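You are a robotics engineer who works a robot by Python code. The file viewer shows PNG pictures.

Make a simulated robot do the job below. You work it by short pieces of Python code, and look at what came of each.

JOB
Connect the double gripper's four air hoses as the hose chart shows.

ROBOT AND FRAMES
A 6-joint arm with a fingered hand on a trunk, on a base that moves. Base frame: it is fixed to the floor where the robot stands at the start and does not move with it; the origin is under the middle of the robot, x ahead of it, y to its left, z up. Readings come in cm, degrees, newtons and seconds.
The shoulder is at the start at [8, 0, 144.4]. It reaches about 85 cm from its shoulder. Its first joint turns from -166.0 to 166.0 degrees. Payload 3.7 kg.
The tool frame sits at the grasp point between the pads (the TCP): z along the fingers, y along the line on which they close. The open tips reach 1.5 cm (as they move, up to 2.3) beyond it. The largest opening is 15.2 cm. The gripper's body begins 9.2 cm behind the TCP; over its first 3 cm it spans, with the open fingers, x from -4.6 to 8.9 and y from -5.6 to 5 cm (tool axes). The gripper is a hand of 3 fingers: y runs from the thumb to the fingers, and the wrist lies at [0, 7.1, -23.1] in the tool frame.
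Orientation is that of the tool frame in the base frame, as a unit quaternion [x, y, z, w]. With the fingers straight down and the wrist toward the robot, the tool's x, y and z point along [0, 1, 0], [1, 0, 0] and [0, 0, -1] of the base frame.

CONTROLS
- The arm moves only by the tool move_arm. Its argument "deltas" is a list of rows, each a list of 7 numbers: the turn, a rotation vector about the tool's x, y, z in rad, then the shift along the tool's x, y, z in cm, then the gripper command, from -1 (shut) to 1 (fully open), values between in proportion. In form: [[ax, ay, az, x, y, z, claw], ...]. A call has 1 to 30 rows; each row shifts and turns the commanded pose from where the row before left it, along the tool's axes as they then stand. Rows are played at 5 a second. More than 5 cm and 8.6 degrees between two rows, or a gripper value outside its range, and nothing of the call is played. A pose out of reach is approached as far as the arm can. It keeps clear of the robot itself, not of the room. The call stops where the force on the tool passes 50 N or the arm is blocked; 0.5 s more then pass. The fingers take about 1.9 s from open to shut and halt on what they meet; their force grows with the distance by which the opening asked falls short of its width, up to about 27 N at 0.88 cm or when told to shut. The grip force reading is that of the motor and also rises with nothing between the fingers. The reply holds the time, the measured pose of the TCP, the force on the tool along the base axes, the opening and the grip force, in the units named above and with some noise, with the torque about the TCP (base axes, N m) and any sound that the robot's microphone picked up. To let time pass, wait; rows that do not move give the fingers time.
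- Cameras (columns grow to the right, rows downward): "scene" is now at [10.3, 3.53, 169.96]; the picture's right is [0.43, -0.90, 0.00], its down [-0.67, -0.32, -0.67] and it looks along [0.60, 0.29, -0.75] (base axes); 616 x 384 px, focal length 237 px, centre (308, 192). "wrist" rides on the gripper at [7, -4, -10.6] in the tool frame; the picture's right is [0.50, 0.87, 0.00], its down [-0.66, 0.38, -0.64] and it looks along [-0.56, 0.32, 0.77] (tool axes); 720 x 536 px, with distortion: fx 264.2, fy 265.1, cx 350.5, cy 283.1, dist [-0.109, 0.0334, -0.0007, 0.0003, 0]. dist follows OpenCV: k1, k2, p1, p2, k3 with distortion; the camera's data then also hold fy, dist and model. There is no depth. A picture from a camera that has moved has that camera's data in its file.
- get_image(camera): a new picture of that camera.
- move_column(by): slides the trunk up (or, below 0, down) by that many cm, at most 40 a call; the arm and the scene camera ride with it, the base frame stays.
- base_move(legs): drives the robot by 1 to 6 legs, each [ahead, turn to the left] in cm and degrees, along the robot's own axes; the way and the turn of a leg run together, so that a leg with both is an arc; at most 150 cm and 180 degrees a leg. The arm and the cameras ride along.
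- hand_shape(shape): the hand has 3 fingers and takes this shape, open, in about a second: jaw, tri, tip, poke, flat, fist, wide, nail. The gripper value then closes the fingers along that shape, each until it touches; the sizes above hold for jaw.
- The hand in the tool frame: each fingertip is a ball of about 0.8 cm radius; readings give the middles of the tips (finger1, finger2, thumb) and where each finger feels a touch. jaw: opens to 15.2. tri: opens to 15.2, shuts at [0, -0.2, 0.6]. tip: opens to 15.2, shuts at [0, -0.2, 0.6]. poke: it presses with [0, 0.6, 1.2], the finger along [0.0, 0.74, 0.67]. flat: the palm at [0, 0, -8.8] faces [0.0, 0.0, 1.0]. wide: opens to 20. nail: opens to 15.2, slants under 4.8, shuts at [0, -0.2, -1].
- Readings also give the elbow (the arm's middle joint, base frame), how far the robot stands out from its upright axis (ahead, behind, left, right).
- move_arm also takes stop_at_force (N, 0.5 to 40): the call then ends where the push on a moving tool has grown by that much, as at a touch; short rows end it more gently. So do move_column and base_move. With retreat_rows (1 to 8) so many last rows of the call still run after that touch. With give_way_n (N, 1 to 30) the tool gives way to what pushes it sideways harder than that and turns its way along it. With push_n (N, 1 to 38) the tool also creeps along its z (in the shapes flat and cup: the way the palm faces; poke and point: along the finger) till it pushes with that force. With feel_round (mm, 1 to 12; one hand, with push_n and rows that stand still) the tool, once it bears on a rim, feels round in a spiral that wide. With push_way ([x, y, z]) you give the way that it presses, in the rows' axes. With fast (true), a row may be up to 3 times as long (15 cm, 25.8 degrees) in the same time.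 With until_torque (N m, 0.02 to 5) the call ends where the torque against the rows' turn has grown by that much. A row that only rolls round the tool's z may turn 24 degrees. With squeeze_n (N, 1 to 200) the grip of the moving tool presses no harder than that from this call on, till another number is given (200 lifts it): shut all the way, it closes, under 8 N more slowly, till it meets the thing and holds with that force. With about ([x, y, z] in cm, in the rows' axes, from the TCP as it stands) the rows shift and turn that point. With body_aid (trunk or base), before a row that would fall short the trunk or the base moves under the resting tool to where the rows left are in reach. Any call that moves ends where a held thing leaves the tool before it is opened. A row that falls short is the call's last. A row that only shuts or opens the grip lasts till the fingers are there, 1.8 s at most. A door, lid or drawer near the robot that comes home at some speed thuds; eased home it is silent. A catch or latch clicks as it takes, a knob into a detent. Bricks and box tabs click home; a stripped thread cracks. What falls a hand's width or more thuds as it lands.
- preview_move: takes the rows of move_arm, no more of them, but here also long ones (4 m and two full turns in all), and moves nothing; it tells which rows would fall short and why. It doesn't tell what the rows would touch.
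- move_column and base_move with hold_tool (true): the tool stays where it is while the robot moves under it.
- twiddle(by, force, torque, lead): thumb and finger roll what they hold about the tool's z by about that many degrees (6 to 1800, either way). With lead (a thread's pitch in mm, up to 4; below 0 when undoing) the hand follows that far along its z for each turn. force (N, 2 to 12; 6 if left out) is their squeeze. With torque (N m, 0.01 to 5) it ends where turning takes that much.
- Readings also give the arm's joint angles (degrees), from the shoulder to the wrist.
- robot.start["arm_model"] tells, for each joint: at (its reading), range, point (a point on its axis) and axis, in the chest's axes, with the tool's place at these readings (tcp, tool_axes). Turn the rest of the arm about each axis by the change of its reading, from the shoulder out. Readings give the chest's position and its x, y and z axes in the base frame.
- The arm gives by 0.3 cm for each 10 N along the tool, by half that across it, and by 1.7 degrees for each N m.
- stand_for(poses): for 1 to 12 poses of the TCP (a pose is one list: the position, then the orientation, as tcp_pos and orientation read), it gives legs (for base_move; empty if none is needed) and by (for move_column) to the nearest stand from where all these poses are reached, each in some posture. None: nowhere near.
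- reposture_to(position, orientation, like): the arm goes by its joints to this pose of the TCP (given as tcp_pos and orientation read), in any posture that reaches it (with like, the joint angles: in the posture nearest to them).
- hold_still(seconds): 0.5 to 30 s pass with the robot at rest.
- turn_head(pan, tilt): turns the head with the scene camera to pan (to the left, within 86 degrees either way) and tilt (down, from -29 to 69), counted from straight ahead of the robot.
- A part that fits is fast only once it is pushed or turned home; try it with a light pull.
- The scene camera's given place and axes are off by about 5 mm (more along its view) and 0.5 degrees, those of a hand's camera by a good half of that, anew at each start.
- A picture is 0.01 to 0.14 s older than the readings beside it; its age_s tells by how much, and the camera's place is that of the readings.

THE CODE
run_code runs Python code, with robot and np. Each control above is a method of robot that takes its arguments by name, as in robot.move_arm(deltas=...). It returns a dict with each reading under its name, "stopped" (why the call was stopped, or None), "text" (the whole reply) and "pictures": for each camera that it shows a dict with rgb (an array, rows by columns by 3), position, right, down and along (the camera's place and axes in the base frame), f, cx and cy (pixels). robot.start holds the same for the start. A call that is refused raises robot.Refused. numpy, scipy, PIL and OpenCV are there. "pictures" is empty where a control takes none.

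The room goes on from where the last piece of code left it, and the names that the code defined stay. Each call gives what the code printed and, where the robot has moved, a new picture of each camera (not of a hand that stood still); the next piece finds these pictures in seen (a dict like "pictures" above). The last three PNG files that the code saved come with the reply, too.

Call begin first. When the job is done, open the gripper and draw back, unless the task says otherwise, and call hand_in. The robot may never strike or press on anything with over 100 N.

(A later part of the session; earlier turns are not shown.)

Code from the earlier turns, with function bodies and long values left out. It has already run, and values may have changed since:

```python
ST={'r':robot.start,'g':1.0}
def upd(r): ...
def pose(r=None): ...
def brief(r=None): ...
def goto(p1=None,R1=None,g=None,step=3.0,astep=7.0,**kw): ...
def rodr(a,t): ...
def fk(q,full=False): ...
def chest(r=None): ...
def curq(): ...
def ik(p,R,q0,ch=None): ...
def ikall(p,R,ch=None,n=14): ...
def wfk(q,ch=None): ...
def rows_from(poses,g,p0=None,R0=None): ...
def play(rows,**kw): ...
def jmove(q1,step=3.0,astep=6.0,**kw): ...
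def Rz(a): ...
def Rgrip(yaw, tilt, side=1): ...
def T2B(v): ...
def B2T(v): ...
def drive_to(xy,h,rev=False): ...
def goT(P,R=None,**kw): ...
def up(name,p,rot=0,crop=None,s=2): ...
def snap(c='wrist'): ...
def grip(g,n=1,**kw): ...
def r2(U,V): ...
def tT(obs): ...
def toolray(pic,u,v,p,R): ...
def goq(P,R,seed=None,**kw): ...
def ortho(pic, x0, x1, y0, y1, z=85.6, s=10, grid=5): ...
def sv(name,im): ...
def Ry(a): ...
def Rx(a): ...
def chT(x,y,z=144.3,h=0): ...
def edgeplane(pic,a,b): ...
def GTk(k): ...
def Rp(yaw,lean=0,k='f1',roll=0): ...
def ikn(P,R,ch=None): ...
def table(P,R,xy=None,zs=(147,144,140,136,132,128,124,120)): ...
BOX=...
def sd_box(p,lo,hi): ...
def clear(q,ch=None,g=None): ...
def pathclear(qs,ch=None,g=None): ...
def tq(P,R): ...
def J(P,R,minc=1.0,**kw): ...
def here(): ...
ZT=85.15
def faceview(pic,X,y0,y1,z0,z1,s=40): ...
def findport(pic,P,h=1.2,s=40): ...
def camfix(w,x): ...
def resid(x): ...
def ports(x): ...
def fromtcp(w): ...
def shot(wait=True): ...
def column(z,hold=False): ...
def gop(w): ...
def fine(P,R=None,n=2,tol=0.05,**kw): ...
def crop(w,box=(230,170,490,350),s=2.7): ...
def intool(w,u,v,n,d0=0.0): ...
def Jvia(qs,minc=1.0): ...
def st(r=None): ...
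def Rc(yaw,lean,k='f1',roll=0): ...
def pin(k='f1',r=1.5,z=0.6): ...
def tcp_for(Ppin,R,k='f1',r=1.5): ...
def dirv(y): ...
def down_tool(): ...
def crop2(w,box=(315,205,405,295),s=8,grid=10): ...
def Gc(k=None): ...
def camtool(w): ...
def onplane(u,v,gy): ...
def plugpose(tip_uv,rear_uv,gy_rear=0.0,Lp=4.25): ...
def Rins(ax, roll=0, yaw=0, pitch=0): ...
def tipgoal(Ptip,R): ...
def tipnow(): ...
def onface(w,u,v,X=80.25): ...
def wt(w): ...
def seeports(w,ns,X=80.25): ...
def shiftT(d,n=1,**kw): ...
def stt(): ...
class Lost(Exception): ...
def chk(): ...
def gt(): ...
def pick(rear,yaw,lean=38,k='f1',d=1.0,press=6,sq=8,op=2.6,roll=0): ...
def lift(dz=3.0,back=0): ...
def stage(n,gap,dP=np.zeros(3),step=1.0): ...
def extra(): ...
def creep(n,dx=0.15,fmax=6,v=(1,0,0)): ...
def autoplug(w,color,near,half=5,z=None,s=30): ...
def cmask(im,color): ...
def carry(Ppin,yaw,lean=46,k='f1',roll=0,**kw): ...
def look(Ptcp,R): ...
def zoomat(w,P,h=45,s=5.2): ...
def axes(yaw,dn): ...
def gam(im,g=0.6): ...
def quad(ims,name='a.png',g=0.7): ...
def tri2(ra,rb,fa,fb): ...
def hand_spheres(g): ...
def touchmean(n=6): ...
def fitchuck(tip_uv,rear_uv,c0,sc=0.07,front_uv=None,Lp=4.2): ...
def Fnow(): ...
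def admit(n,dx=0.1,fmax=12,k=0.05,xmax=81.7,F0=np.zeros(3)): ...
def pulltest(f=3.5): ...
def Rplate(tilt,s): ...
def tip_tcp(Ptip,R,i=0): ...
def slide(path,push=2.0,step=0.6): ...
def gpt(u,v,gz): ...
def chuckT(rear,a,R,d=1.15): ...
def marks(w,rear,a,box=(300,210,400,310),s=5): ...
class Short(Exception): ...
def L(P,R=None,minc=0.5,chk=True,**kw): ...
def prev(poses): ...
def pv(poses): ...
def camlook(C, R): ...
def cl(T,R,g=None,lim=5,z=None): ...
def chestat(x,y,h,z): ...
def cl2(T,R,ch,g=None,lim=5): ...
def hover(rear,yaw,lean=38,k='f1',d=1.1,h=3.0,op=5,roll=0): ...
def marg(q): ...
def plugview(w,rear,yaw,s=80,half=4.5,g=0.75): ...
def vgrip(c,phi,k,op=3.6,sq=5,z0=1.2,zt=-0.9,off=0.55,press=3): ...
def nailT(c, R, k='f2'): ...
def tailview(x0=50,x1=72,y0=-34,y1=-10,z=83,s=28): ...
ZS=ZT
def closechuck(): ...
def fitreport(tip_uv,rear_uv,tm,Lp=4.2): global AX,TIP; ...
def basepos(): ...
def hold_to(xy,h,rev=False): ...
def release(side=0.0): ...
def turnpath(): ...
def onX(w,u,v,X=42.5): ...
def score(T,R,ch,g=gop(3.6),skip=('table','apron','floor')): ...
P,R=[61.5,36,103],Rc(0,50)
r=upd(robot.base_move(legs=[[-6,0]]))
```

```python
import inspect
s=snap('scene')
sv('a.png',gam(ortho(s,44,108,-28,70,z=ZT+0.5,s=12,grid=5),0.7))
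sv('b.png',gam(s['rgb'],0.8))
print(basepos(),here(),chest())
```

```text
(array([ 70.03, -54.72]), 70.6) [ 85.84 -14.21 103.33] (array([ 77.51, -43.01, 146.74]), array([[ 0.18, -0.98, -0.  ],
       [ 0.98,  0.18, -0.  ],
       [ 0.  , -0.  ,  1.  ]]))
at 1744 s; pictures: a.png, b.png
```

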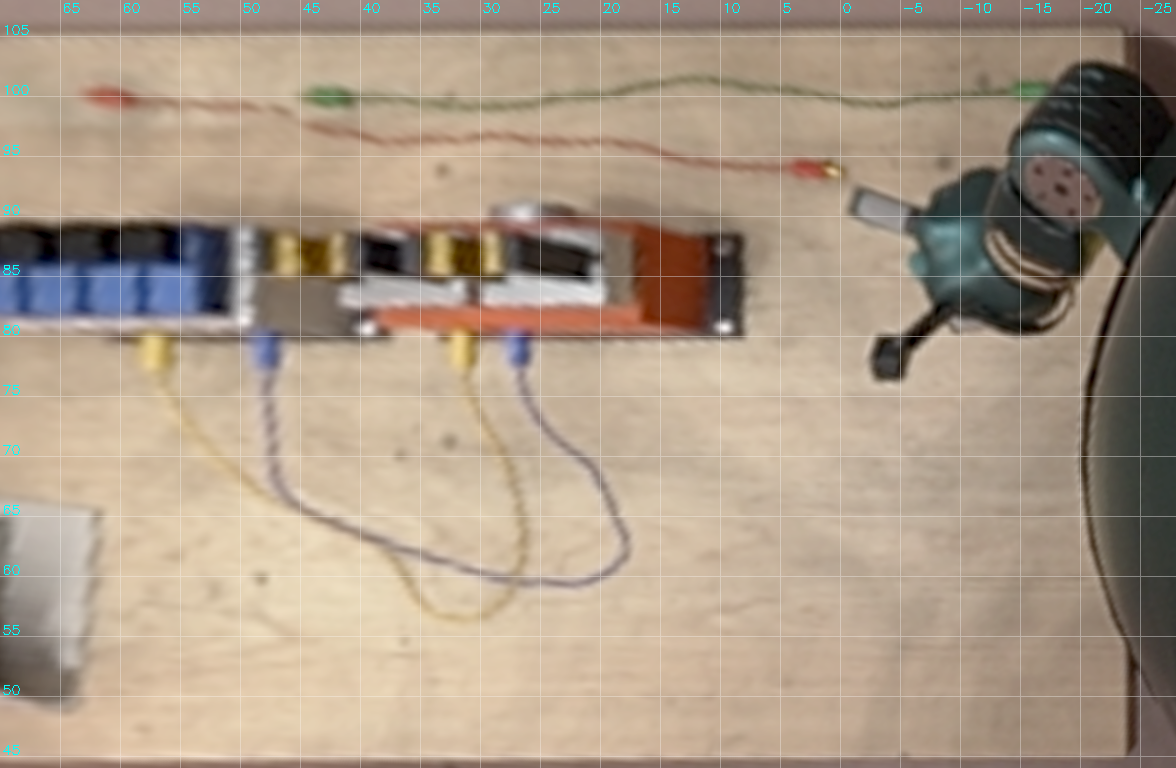

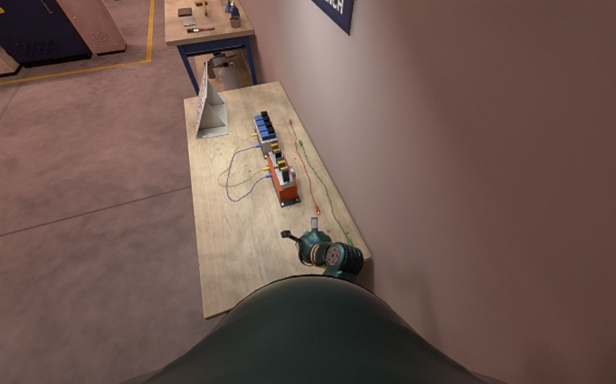

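```python
R=Rc(0,0,'f1');c=np.array([94.05,3.0,ZS])
P=c-0.55*dirv(0)
for z in (131,135,139,143,147):
    print(z,cl(P+[0,0,1],R,gop(3.6),z=z))
for y in (3,-5,-12,-18,-24,-27):
    print(y,[ (z,cl([93.5,y,ZS+2],R,gop(1.3),z=z)) for z in (135,141,147)])
print(ST['r']['text'])
```

```text
131 m34 [ 10.  39.  63.  34. -81. 122.]{'table': -0.4, 'wall': 3.5, 'grip': 3.2, 'gripjaw': 4.7, 'apron': 3.2}
135 m41 [ 10.  39.  55.  35. -74. 117.]{'table': -0.4, 'wall': 3.5, 'grip': 3.2, 'gripjaw': 4.7, 'apron': 3.2}
139 m41 [ 10.  41.  43.  37. -66. 111.]{'table': -0.4, 'wall': 3.5, 'grip': 3.2, 'gripjaw': 4.7, 'apron': 3.2}
143 far
147 far
3 [(135, "m39 [ 10.  39.  57.  35. -76. 118.]{'table': 0.6, 'wall': 3.5, 'grip': 3.6, 'gripjaw': 4.8, 'apron': 4.2}"), (141, "m37 [ 10.  42.  39.  38. -63. 108.]{'table': 0.6, 'wall': 3.5, 'grip': 3.6, 'gripjaw': 4.8, 'apron': 4.2}"), (147, 'far')]
-5 [(135, "m27 [ 15.  25.  82.  35. -88. 121.]{'table': 0.6, 'wall': 3.5, 'apron': 4.2}"), (141, "m37 [ 15.  25.  70.  36. -78. 113.]{'table': 0.6, 'wall': 3.5, 'apron': 4.2}"), (147, "m49 [ 15.  27.  53.  39. -66. 104.]{'table': 0.6, 'wall': 3.5, 'apron': 4.2}")]
-12 [(135, "m19 [ 21.  16.  97.  37. -96. 119.]{'table': 0.6, 'wall': 3.5, 'apron': 4.2}"), (141, "m29 [ 21.  14.  86.  37. -86. 112.]{'table': 0.6, 'wall': 3.5, 'apron': 4.2}"), (147, "m39 [ 21.  15.  72.  39. -75. 104.]{'table': 0.6, 'wall': 3.5, 'apron': 4.2}")]
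-18 [(135, "m13 [  27.    9.  107.   40. -102.  117.]{'table': 0.6, 'wall': 3.5, 'apron': 4.2}"), (141, "m23 [ 27.   7.  96.  39. -92. 109.]{'table': 0.6, 'wall': 3.5, 'apron': 4.2}"), (147, "m30 [ 27.   7.  83.  39. -82. 100.]{'table': 0.6, 'wall': 3.5, 'apron': 4.2}")]
-24 [(135, "m7 [  36.    3.  115.   42. -108.  112.]{'table': 0.6, 'wall': 3.5, 'apron': 4.9}"), (141, "m17 [ 36.   1. 104.  40. -98. 103.]{'table': 0.6, 'wall': 3.5, 'apron': 4.9}"), (147, "m23 [ 36.   1.  91.  40. -88.  95.]{'table': 0.6, 'wall': 3.5, 'apron': 4.9}")]
-27 [(135, "m4 [  41.    0.  118.   44. -111.  109.]{'table': 2.2, 'wall': 3.5}"), (141, "m13 [  41.   -2.  107.   41. -102.  100.]{'table': 2.2, 'wall': 3.5}"), (147, "m20 [ 41.  -2.  94.  40. -92.  91.]{'table': 2.2, 'wall': 3.5}")]
clock: 1743.8
tcp_pos: [87.01, -0.3, 103.33]
orientation: [0.519, 0.743, 0.384, -0.177]
force: [0.2, 0.4, 0.1]
moment: [-0.02, -0.02, -0.01]
opening: 2.85
grip_force: 0.0
shape: jaw
fingertips: [[1.99, 0.99, 0.61], [-1.92, 1.13, 0.62], [-0.02, -2.19, 0.59]]
joint angles: [21.2, -11.5, 0.0, 127.0, 41.8, -100.5, 36.7]
elbow: [77.23, -37.87, 112.78]
trunk travel left (down, up): [-82.8, 1.2]
robot x, y, heading: [77.88, -42.82, 79.8]
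stands out: [46.6, 26.8, 30.4, 30.4]
chest position: [77.51, -43.01, 146.74]
chest axes: [[0.1778, 0.9841, 0.0011], [-0.9841, 0.1778, -0.0006], [-0.0008, -0.001, 1.0]]
head pan, tilt: [0.0, 55.0]
stops so far: 1
at 1744 s; pictures: none, as the robot has not moved
```

```python
upd(robot.hand_shape(shape='nail'));ST['g']=1
grip(gop(3.6),3,squeeze_n=5);st()
R=Rc(0,0,'f1')
print(pv([([88,-10,100],Rc(35,25,'f1')),([92,-4,97],R)]))
L([88,-10,100],Rc(35,25,'f1'),step=3);L([92,-4,97],R,step=2.5)
column(137,hold=True)
L(P+[0,0,7],R,step=2,g=gop(3.6))
w=shot();st()
sv('a.png',plugview(w,[94.1,4.5],-92));sv('b.png',gam(w['rgb'],0.75))
```

```text
op 3.76 gf 0.1 tips [[2.15, 1.31, -1.01], [-2.28, 1.25, -0.93], [0.06, -2.7, -0.94]] touch None F [0.2, -0.02, 0.0] at [ 85.86 -14.31 103.13]  
OK
op 3.76 gf 0.0 tips [[2.15, 1.31, -1.01], [-2.28, 1.25, -0.93], [0.06, -2.7, -0.94]] touch None F [-0.1, 0.12, -0.16] at [93.69  2.83 92.03]
at 1756 s; pictures: scene, wrist, a.png, b.png
```

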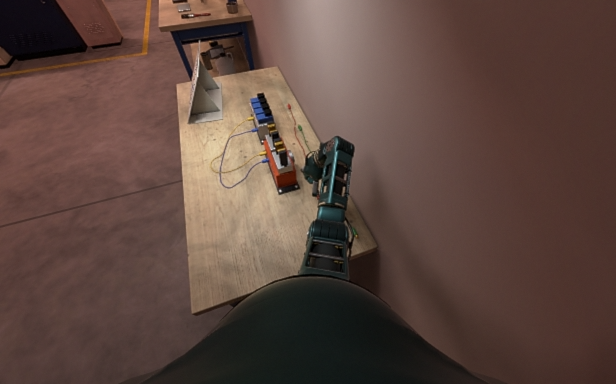

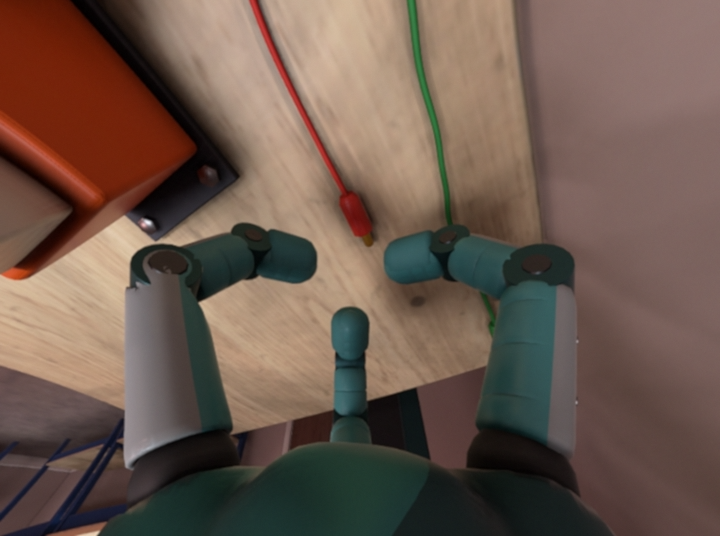

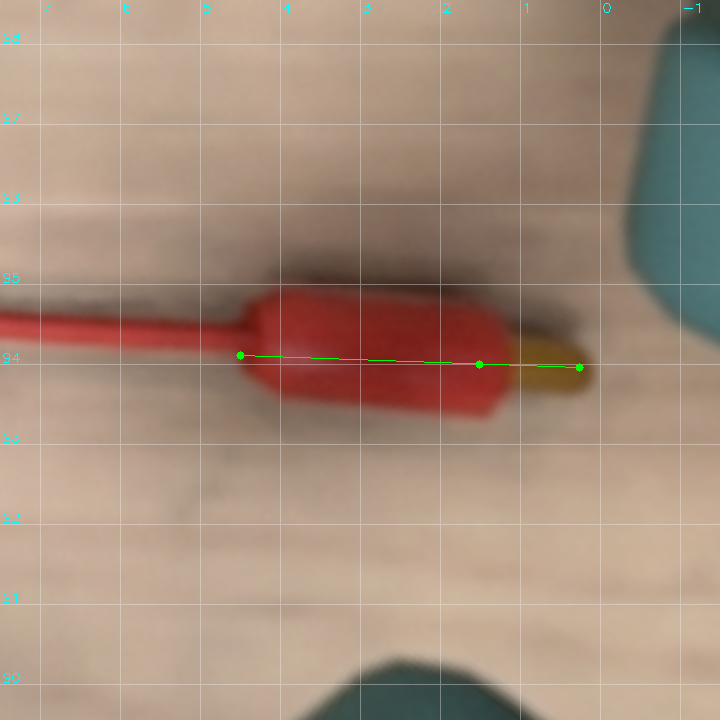

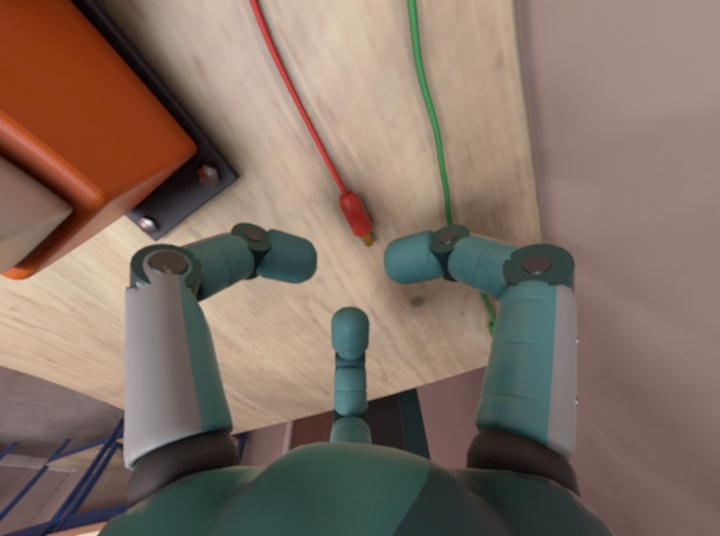

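```python
ims=vgrip([94.17,2.8],-3,'f1')
quad(ims,'a.png');print(extra())
```

```text
STOP stopped in row 14: the force on the tool changed by as much as was asked; the commanded pose now lies on the row's line, as far along as the tool got
off by [-0.08 -0.13  0.67] 0.3
[-0.1  -0.12 -0.23]
op 3.65 gf 0.2 tips [[2.15, 1.31, -1.01], [-2.28, 1.25, -0.93], [0.06, -2.7, -0.94]] touch [[2.01, 1.32, -0.13], [-1.99, 1.34, -0.17], None] F [0.4, 0.5, 1.5] at [93.52  2.71 84.92] stopped in row 14: the force on the tool changed by as much as was asked; the commanded pose now lies on the row's line, as far along as the tool got 
op 3.62 gf 0.1 tips [[2.15, 1.31, -1.01], [-2.28, 1.25, -0.93], [0.06, -2.7, -0.94]] touch [[2.06, 1.25, -0.24], [-2.0, 1.36, -0.16], None] F [0.28, -0.61, 2.38] at [93.56  2.81 84.88]  
op 2.04 gf 5.2 tips [[1.46, 0.89, -1.03], [-1.5, 0.89, -1.12], [0.01, -1.78, -1.11]] touch [[1.13, 0.59, -0.95], [-0.96, 0.99, -0.98], [0.31, -1.3, -0.99]] F [0.31, -0.32, 2.67] at [93.62  2.82 84.75]  
[]
at 1766 s; pictures: scene, wrist, a.png
```

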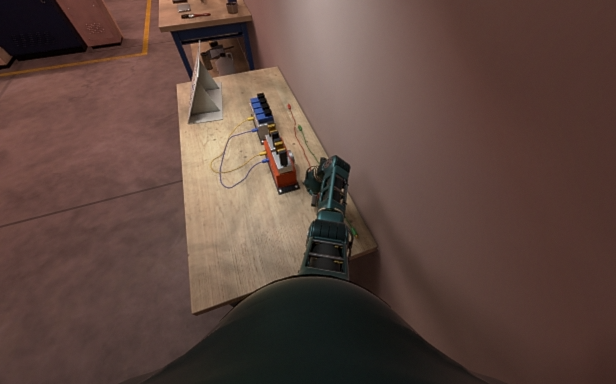

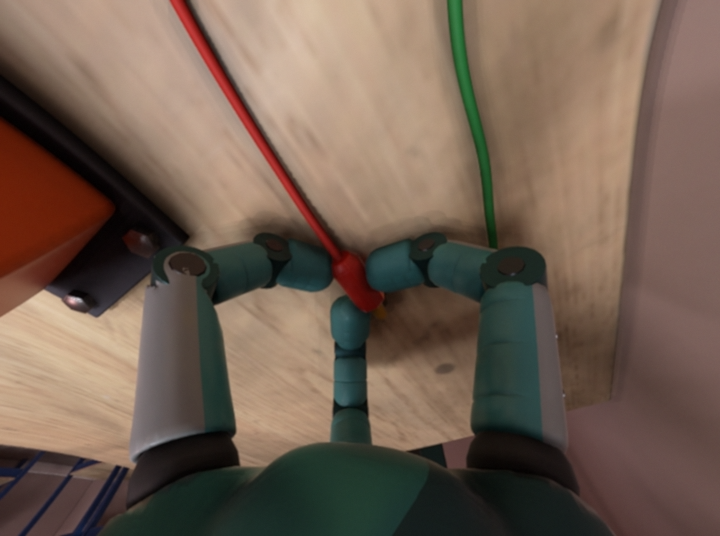

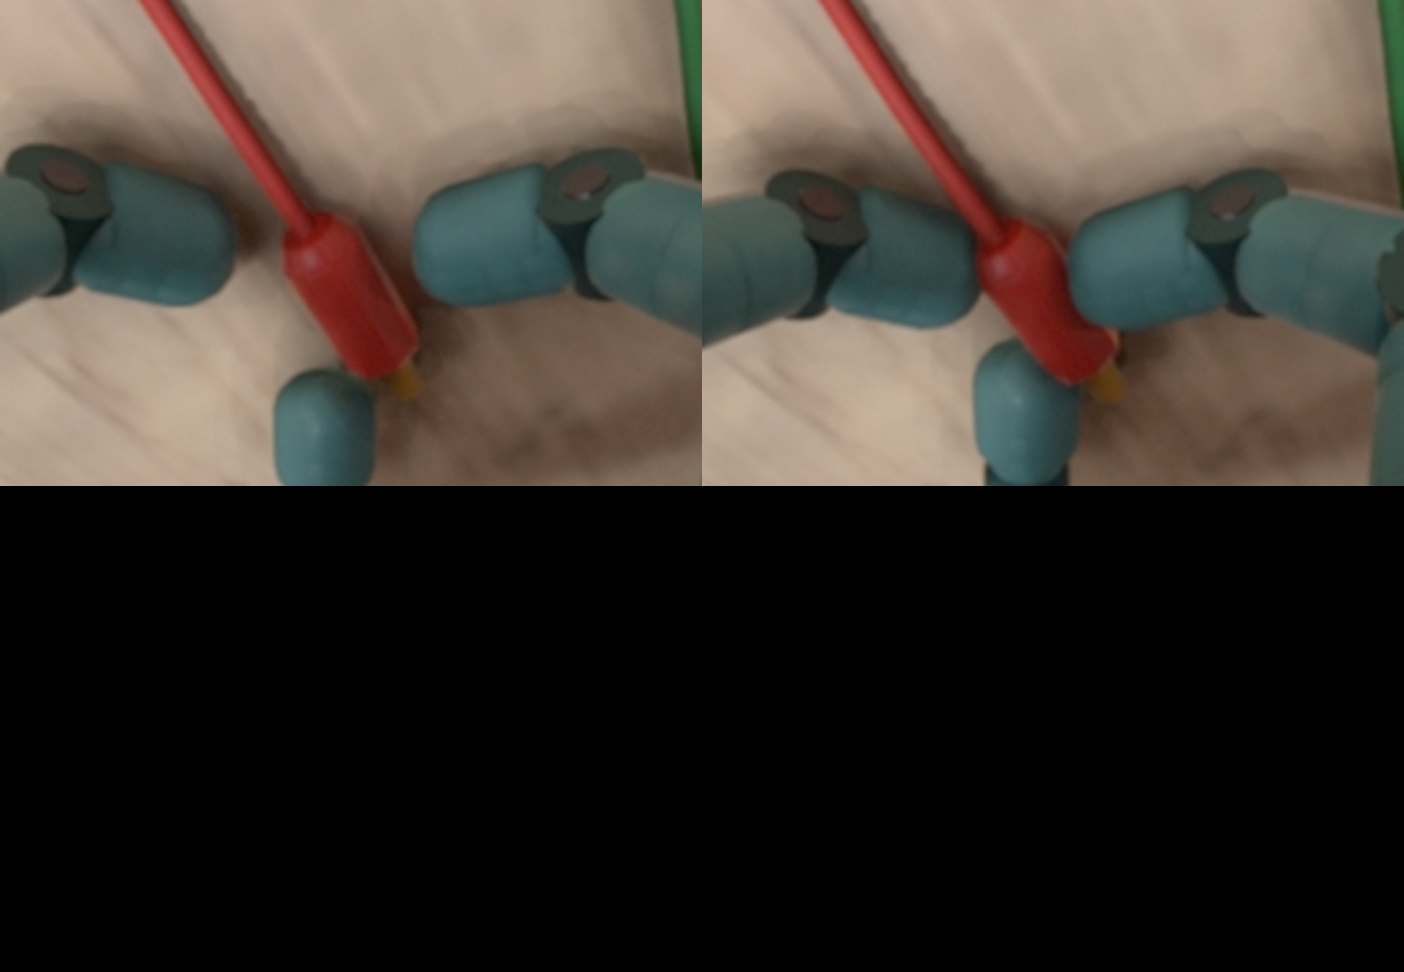

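```python
shiftT([0,0,2.4],3);chk();st()
grip(-1,3,squeeze_n=9);st()
R=pose()[1]
L([93.3,-6,87.3],R,step=1.2,g=gop(2));chk();st()
column(146.5,hold=True);chk();st()
L([93.0,-17,87.3],R,step=1.2,g=gop(2));chk();st()
s=snap('scene');sv('a.png',gam(ortho(s,76,108,-32,66,z=ZT+0.5,s=13,grid=5),0.7))
```

```text
op 2.04 gf 5.0 tips [[1.46, 0.89, -1.03], [-1.5, 0.89, -1.12], [0.01, -1.78, -1.11]] touch [[0.98, 0.57, -1.05], [-0.84, 0.95, -1.14], [0.38, -1.32, -1.08]] F [0.5, 0.4, 0.6] at [93.59  2.97 86.96]  
op 1.82 gf 8.7 tips [[1.44, 0.82, -1.03], [-1.23, 0.77, -1.17], [0.01, -1.66, -1.22]] touch [[1.06, 0.58, -1.07], [-0.76, 0.91, -1.04], [0.22, -1.15, -1.1]] F [-0.07, -0.08, -0.05] at [93.58  2.95 86.94]  
Traceback (most recent call last):
  File "code239", line 4, in <module>
    L([93.3,-6,87.3],R,step=1.2,g=gop(2));chk();st()
    ~^^^^^^^^^^^^^^^^^^^^^^^^^^^^^^^^^^^^
  File "code136", line 9, in L
    if c and min(c.values())<=minc: raise Exception('clearance %s'%c)
                                    ^^^^^^^^^^^^^^^^^^^^^^^^^^^^^^^^^
Exception: clearance {'table': 0.4, 'wall': 3.7, 'grip': 4.0, 'gripjaw': 5.2, 'apron': 4.1}
at 1768 s; pictures: scene, wrist
```

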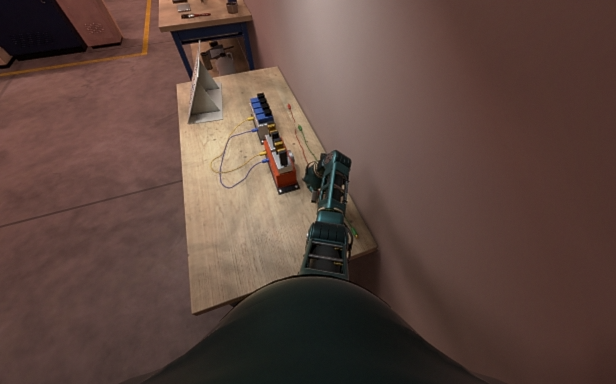

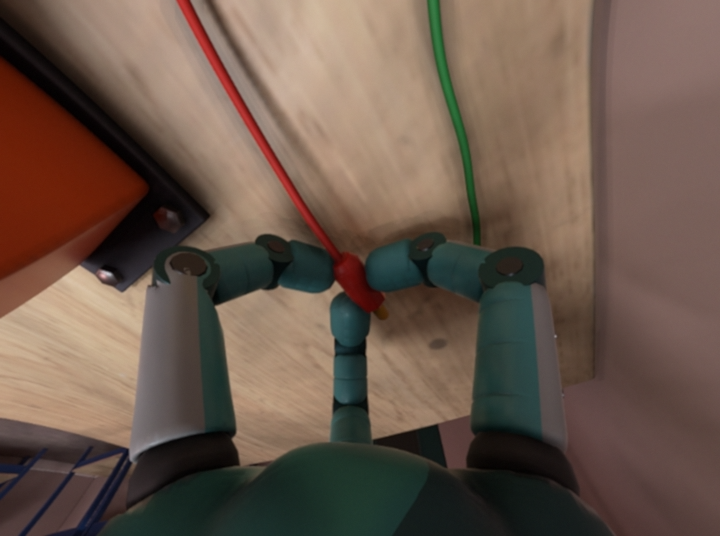

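```python
L([93.3,-6,87.4],R,step=1.2,g=gop(2),minc=0);chk();st()
column(146.5,hold=True);chk();st()
L([93.0,-17,87.4],R,step=1.2,g=gop(2),minc=0);chk();st()
s=snap('scene');sv('a.png',gam(ortho(s,76,108,-32,66,z=ZT+0.5,s=13,grid=5),0.7))
```

```text
op 1.99 gf 0.0 tips [[1.59, 0.85, -1.06], [-1.23, 0.76, -1.12], [-0.01, -1.68, -1.04]] touch [[0.97, 0.63, -1.03], [-0.76, 0.98, -1.15], [0.39, -1.2, -1.04]] F [0.1, 1.2, -0.4] at [93.47 -6.07 87.54]  
op 2.1 gf 0.0 tips [[1.57, 0.84, -1.11], [-1.23, 0.76, -1.12], [0.02, -1.83, -1.21]] touch [[0.94, 0.58, -1.08], [-0.78, 0.97, -1.07], [0.38, -1.24, -1.22]] F [-0.1, -0.6, -0.4] at [93.53 -6.02 87.37]  
op 1.99 gf 0.1 tips [[1.47, 0.91, -0.95], [-1.28, 0.73, -1.23], [0.02, -1.78, -1.04]] touch [[1.04, 0.6, -1.11], [-0.81, 1.08, -1.13], [0.42, -1.18, -1.14]] F [0.6, -0.6, -0.4] at [ 93.1  -17.04  87.6 ]
at 1775 s; pictures: scene, wrist, a.png
```

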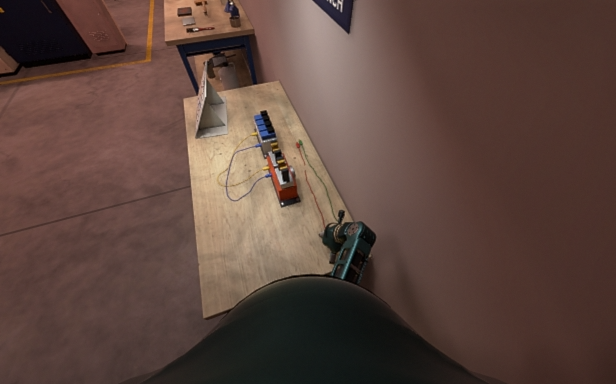

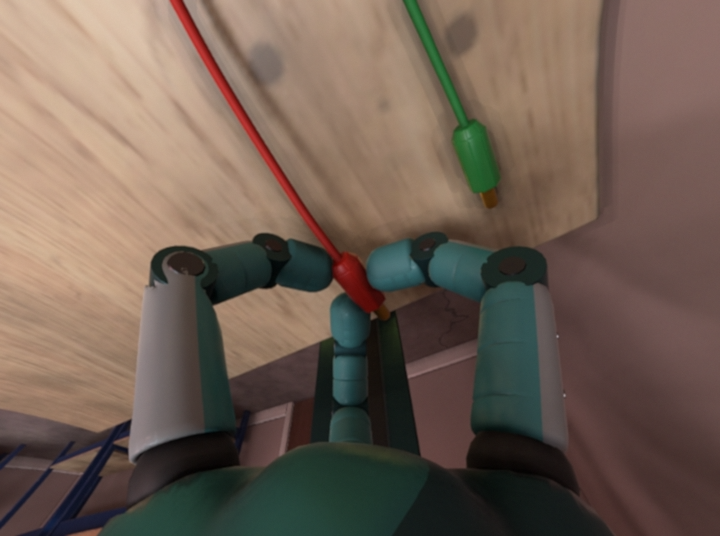

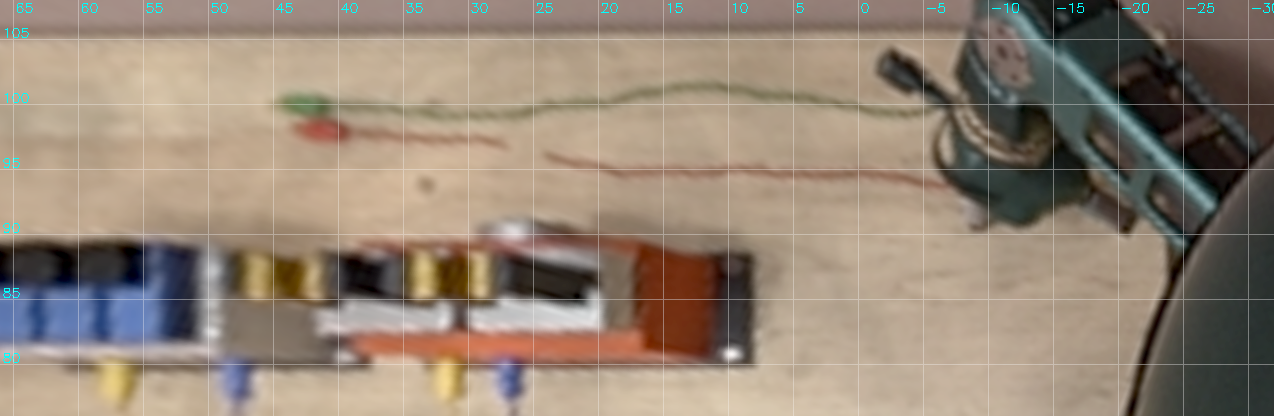

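```python
print(ST['g']);grip(-1,4,squeeze_n=9);st()
w=shot();sv('a.png',gam(crop(w),0.7))
for roll,c in [(0,[93.3,-24,86.3]),(20,[93.3,-26,85.8]),(35,[93.3,-26.3,84.5]),(50,[93.3,-26.5,83]),(65,[93.3,-26.2,81.5])]:
    Rr=Rc(0,0,'f1',roll);T=nailT(c,Rr,'f1')
    print(roll,T,B2T(Rr[:,2]))
    for b in [(70,-54.7,70.6),(66.7,-64.1,70.6),(64,-72,70.6)]:
        print('   ',b,[(z,cl2(T,Rr,chestat(*b,z)[0:1]+chestat(*b,z)[1:2],gop(2))) for z in (146.5,138)])
```

```text
-0.736842105263158
op 1.72 gf 8.8 tips [[1.5, 0.91, -1.08], [-1.07, 0.57, -1.25], [0.01, -1.55, -1.06]] touch [[1.06, 0.52, -1.03], [-0.45, 0.76, -1.04], [0.28, -1.18, -1.08]] F [-0.01, 0.06, 0.16] at [ 93.07 -17.03  87.55]  
0 [ 92.9 -24.   85.3] [ 0.  0. -1.]
    (70, -54.7, 70.6) [(146.5, "m22 [ 35.  -1.  90.  40. -86.  94.]{'table': -1.3, 'wall': 4.1, 'apron': 3.2}"), (138, "m15 [  35.   -0.  108.   40. -100.  106.]{'table': -1.3, 'wall': 4.1, 'apron': 3.2}")]
    (66.7, -64.1, 70.6) [(146.5, "m38 [ 26.  15.  69.  40. -77.  97.]{'table': -1.3, 'wall': 4.1, 'apron': 3.2}"), (138, "m24 [ 26.  14.  90.  39. -91. 109.]{'table': -1.3, 'wall': 4.1, 'apron': 3.2}")]
    (64, -72, 70.6) [(146.5, "m36 [ 22.  33.  38.  43. -64.  92.]{'table': -1.3, 'wall': 4.1, 'apron': 3.2}"), (138, "m33 [ 22.  28.  67.  38. -82. 108.]{'table': -1.3, 'wall': 4.1, 'apron': 3.2}")]
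20 [ 92.9  -25.66  84.86] [-0.    0.34 -0.94]
    (70, -54.7, 70.6) [(146.5, "m16 [ 52.  -6.  87.  58. -88.  68.]{'table': 0.1, 'wall': 4.1, 'apron': 4.4}"), (138, "m15 [ 52.  -8. 107.  59. -98.  84.]{'table': 0.1, 'wall': 4.1, 'apron': 4.4}")]
    (66.7, -64.1, 70.6) [(146.5, "m28 [ 38.   6.  73.  60. -76.  74.]{'table': 0.1, 'wall': 4.1, 'apron': 4.4}"), (138, "m26 [ 38.   4.  94.  57. -86.  91.]{'table': 0.1, 'wall': 4.1, 'apron': 4.4}")]
    (64, -72, 70.6) [(146.5, "m43 [ 30.  20.  52.  62. -66.  72.]{'table': 0.1, 'wall': 4.1, 'apron': 4.4}"), (138, "m38 [ 30.  16.  78.  56. -77.  91.]{'table': 0.1, 'wall': 4.1, 'apron': 4.4}")]
35 [ 92.9  -25.73  83.68] [-0.    0.57 -0.82]
    (70, -54.7, 70.6) [(146.5, "m18 [ 63.  -4.  72.  69. -94.  48.]{'table': 0.2, 'wall': 4.2, 'apron': 4.1}"), (138, "m14 [  63.   -9.   97.   71. -101.   66.]{'table': 0.2, 'wall': 4.1, 'apron': 4.1}")]
    (66.7, -64.1, 70.6) [(146.5, "m27 [ 46.   7.  59.  75. -78.  50.]{'table': 0.2, 'wall': 4.1, 'apron': 4.1}"), (138, "m22 [ 46.   1.  86.  72. -84.  71.]{'table': 0.2, 'wall': 4.1, 'apron': 4.1}")]
    (64, -72, 70.6) [(146.5, "m33 [ 36.  22.  35.  82. -68.  43.]{'table': 0.2, 'wall': 4.1, 'apron': 4.1}"), (138, "m34 [ 36.  12.  72.  73. -74.  71.]{'table': 0.2, 'wall': 4.1, 'apron': 4.1}")]
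50 [ 92.9  -25.73  82.36] [ 0.    0.77 -0.64]
    (70, -54.7, 70.6) [(146.5, "m14 [  71.    6.   41.   74. -101.   22.]{'table': 0.4, 'wall': 4.2, 'apron': 3.8}"), (138, "m8 [  71.   -6.   79.   80. -107.   48.]{'table': 0.4, 'wall': 4.2, 'apron': 3.8}")]
    (66.7, -64.1, 70.6) [(146.5, 'far 61.1'), (138, "m23 [ 52.   2.  69.  86. -89.  49.]{'table': 0.4, 'wall': 4.1, 'apron': 3.8}")]
    (64, -72, 70.6) [(146.5, 'far 64.0'), (138, "m34 [ 41.  14.  54.  91. -78.  45.]{'table': 0.4, 'wall': 4.1, 'apron': 3.8}")]
65 [ 92.9  -25.29  81.08] [-0.    0.91 -0.42]
    (70, -54.7, 70.6) [(146.5, 'far 65.7'), (138, "m1 [  75.    3.   49.   84. -114.   25.]{'table': 0.2, 'wall': 4.2, 'apron': 3.4}")]
    (66.7, -64.1, 70.6) [(146.5, 'far 67.4'), (138, "m16 [ 55.  13.  34.  96. -99.  20.]{'table': 0.2, 'wall': 4.2, 'apron': 3.4}")]
    (64, -72, 70.6) [(146.5, 'far 69.9'), (138, 'far 62.5')]
at 1777 s; pictures: scene, wrist, a.png
```

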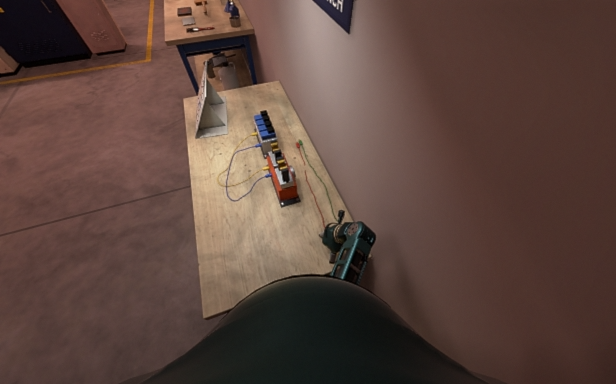

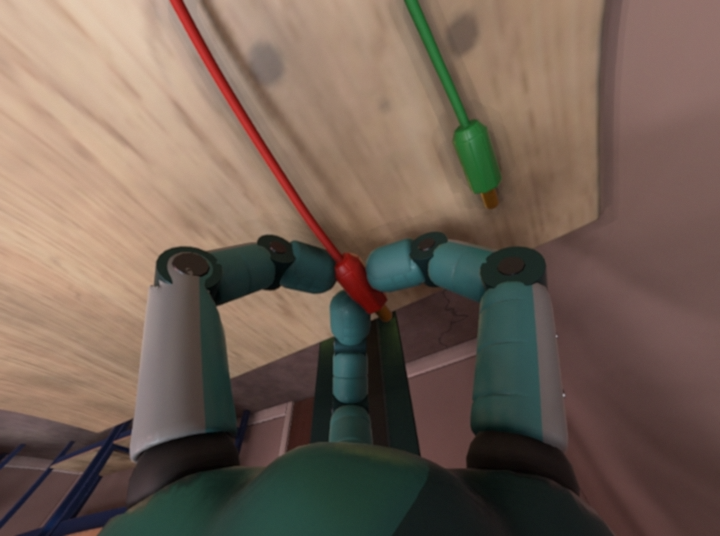

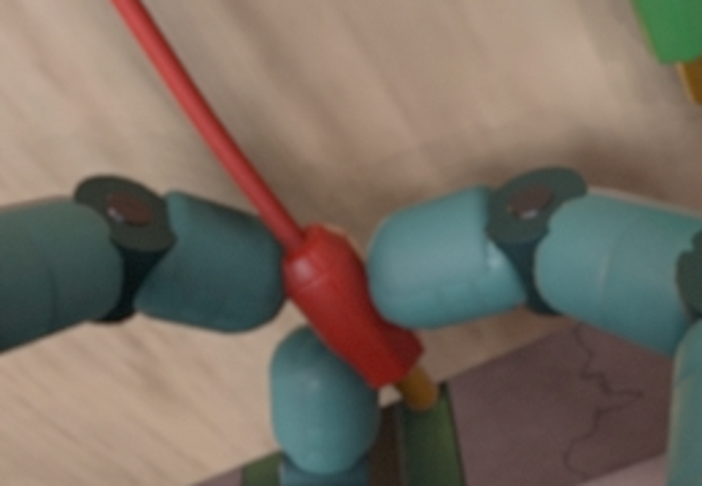

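```python
r=upd(robot.base_move(legs=[[-10,0]],hold_tool=True));print(r['stopped'],basepos(),here());chk()
column(139,hold=True);chk();st()
def nailto(c,roll,phi=0,k='f1',**kw):
    Rr=Rc(phi,0,k,roll);T=nailT(c,Rr,k);kw.setdefault('step',0.8);kw.setdefault('astep',3)
    L(T,Rr,chk=False,stop_at_force=4,**kw);chk();st()
nailto([93.4,-24.5,87.9],0)
nailto([93.4,-26.2,86.6],20)
nailto([93.4,-26.6,85.0],35)
w=shot();s=snap('scene');sv('a.png',gam(ortho(s,76,108,-34,50,z=ZT+0.2,s=15,grid=5),0.7));sv('b.png',gam(w['rgb'],0.7))
```

```text
None (array([ 66.64, -64.16]), 70.39999999999999) [ 92.95 -17.04  87.51]
op 1.73 gf 9.4 tips [[1.52, 0.79, -1.05], [-1.07, 0.57, -1.25], [0.01, -1.55, -1.06]] touch [[0.94, 0.59, -1.11], [-0.54, 0.8, -0.88], [0.33, -1.09, -1.11]] F [-0.1, -0.4, -0.2] at [ 92.96 -17.05  87.55]  
op 1.72 gf 9.1 tips [[1.52, 0.79, -1.05], [-1.07, 0.57, -1.25], [0.01, -1.55, -1.06]] touch [[0.95, 0.61, -1.08], [-0.59, 0.8, -0.98], [0.26, -1.16, -1.07]] F [-0.8, 0.0, -0.5] at [ 92.91 -24.35  86.9 ]  
op 1.72 gf 9.1 tips [[1.52, 0.79, -1.05], [-1.07, 0.57, -1.25], [0.01, -1.55, -1.06]] touch [[1.03, 0.65, -1.07], [-0.63, 0.83, -1.13], [0.32, -1.13, -1.07]] F [0.0, 0.2, -0.3] at [ 93.16 -25.83  85.78]  
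op 1.72 gf 8.8 tips [[1.52, 0.79, -1.05], [-1.07, 0.57, -1.25], [0.01, -1.55, -1.06]] touch [[0.96, 0.59, -1.12], [-0.65, 0.72, -1.03], [0.39, -1.14, -1.06]] F [0.5, 0.4, 0.0] at [ 92.97 -26.15  84.25]
at 1789 s; pictures: scene, wrist, a.png, b.png
```

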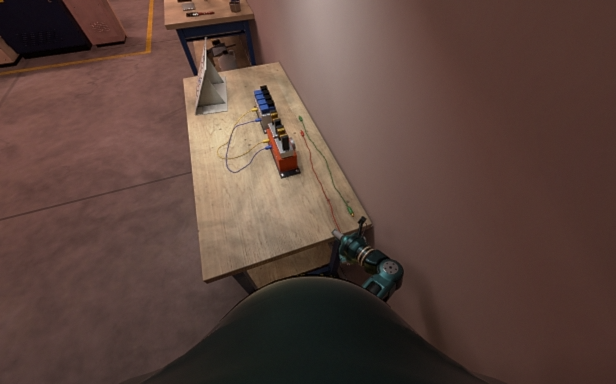

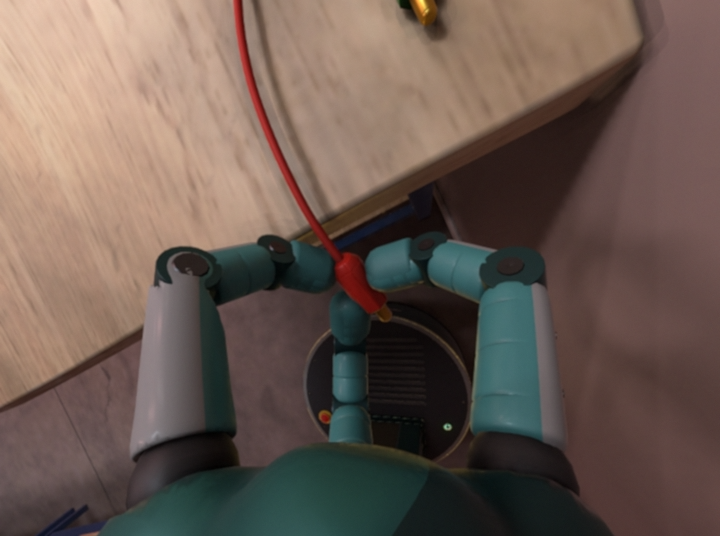

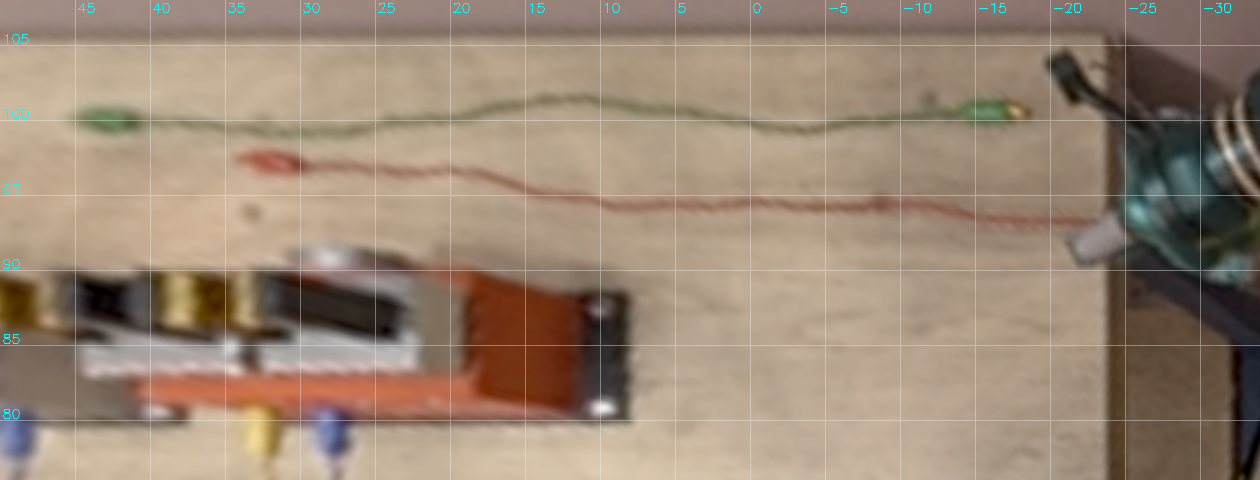

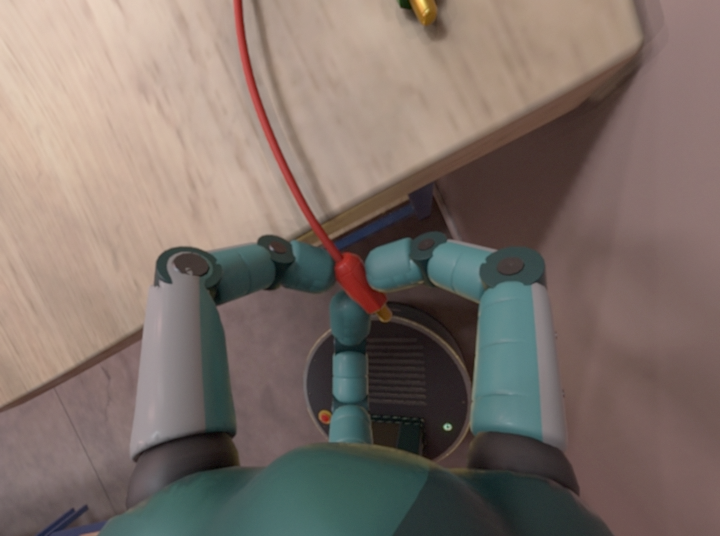

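```python
sv('c.png',gam(ortho(wt(w),84,106,-30,-10,z=ZT,s=35,grid=1),0.7))
nailto([93.4,-26.8,83.4],45)
w1=shot()
nailto([93.4,-26.7,82.3],52)
w=shot();sv('a.png',gam(np.hstack([w1['rgb'],w['rgb']]),0.7));print(Fnow(),extra())
```

```text
op 1.72 gf 8.8 tips [[1.52, 0.79, -1.05], [-1.07, 0.57, -1.25], [0.01, -1.55, -1.06]] touch [[1.01, 0.59, -1.08], [-0.61, 0.81, -1.04], [0.24, -1.08, -1.06]] F [-0.6, -1.0, 0.6] at [ 92.97 -26.04  82.53]  
op 1.72 gf 8.9 tips [[1.52, 0.79, -1.05], [-1.07, 0.57, -1.25], [0.01, -1.55, -1.06]] touch [[0.96, 0.62, -1.15], [-0.69, 0.84, -1.14], [0.3, -1.14, -1.07]] F [0.9, 0.4, 1.0] at [ 92.94 -25.91  81.71]  
[ 0.15 -0.09 -0.26] []
at 1793 s; pictures: scene, wrist, c.png, a.png
```

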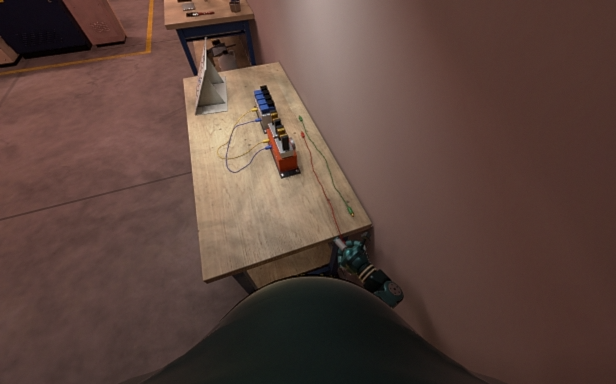

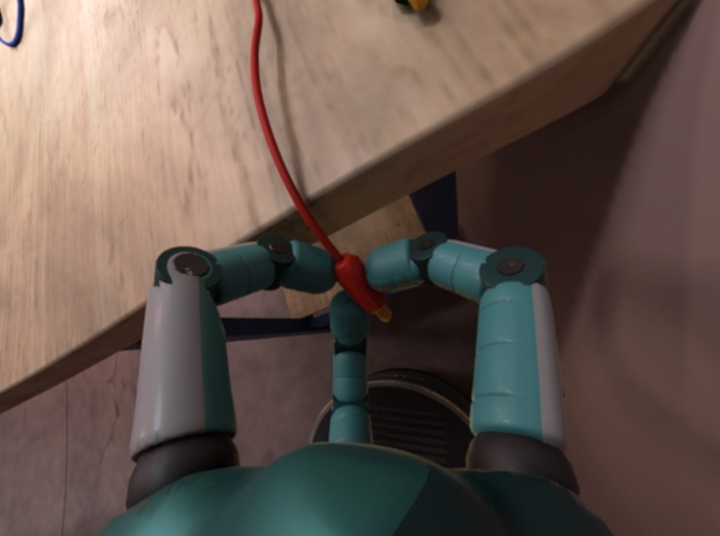

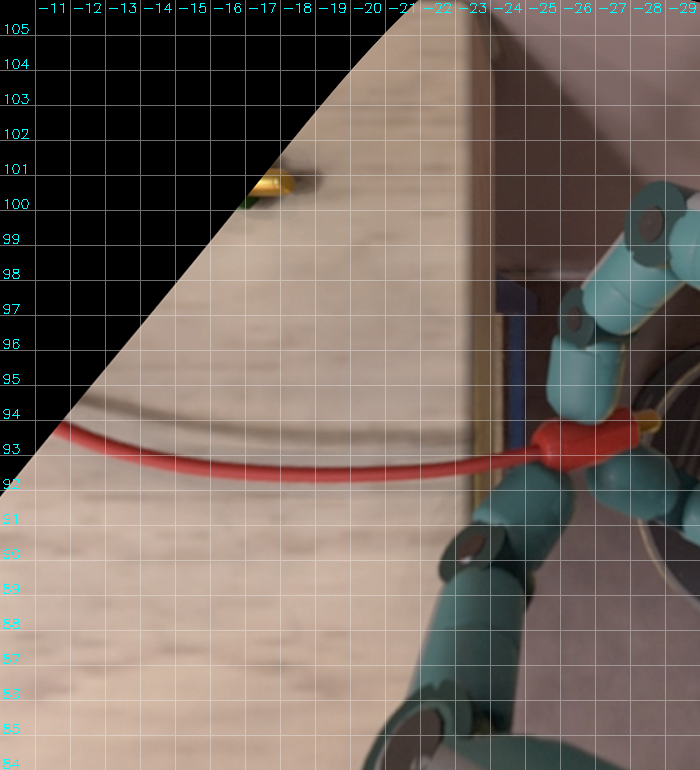

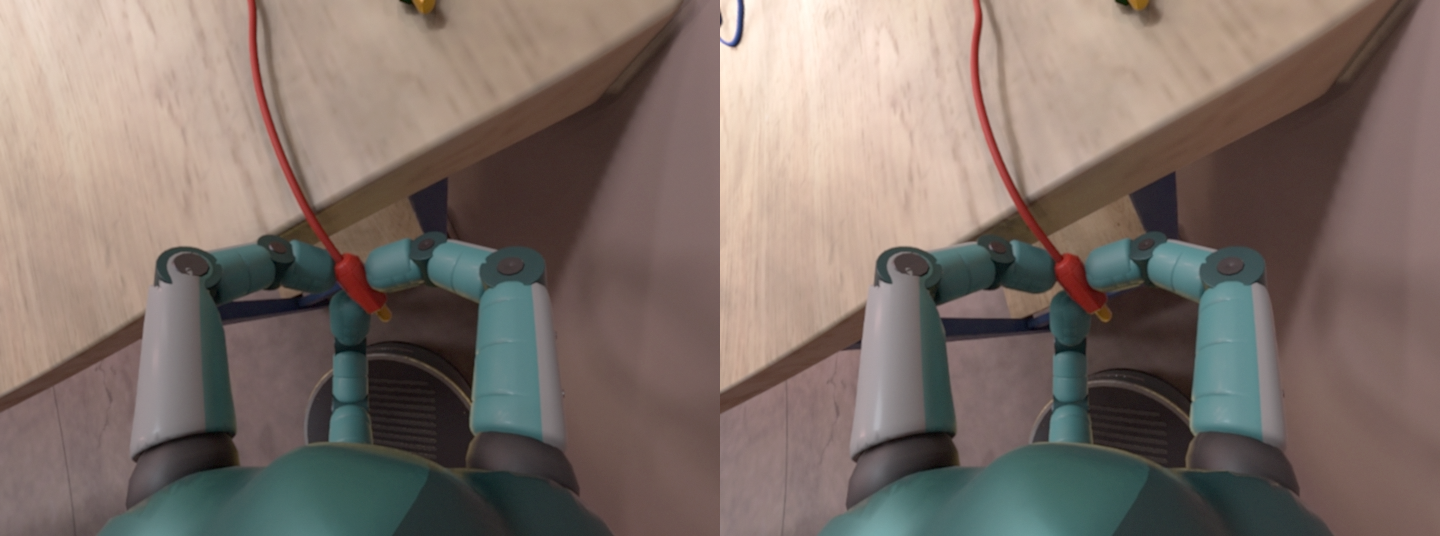

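```python
nailto([93.4,-26.5,81.3],61)
w1=shot()
s=snap('scene');sv('b.png',gam(ortho(s,76,108,-34,50,z=ZT+0.2,s=15,grid=5),0.7))
sv('a.png',gam(w1['rgb'],0.7));print(Fnow(),extra())
```

```text
op 1.72 gf 8.9 tips [[1.52, 0.79, -1.05], [-1.07, 0.57, -1.25], [0.01, -1.55, -1.06]] touch [[1.0, 0.65, -1.09], [-0.63, 0.79, -1.07], [0.25, -1.17, -1.09]] F [0.8, -0.2, 0.5] at [ 93.07 -25.64  80.76]  
[-0.08 -0.05  0.01] []
at 1795 s; pictures: scene, wrist, b.png, a.png
```

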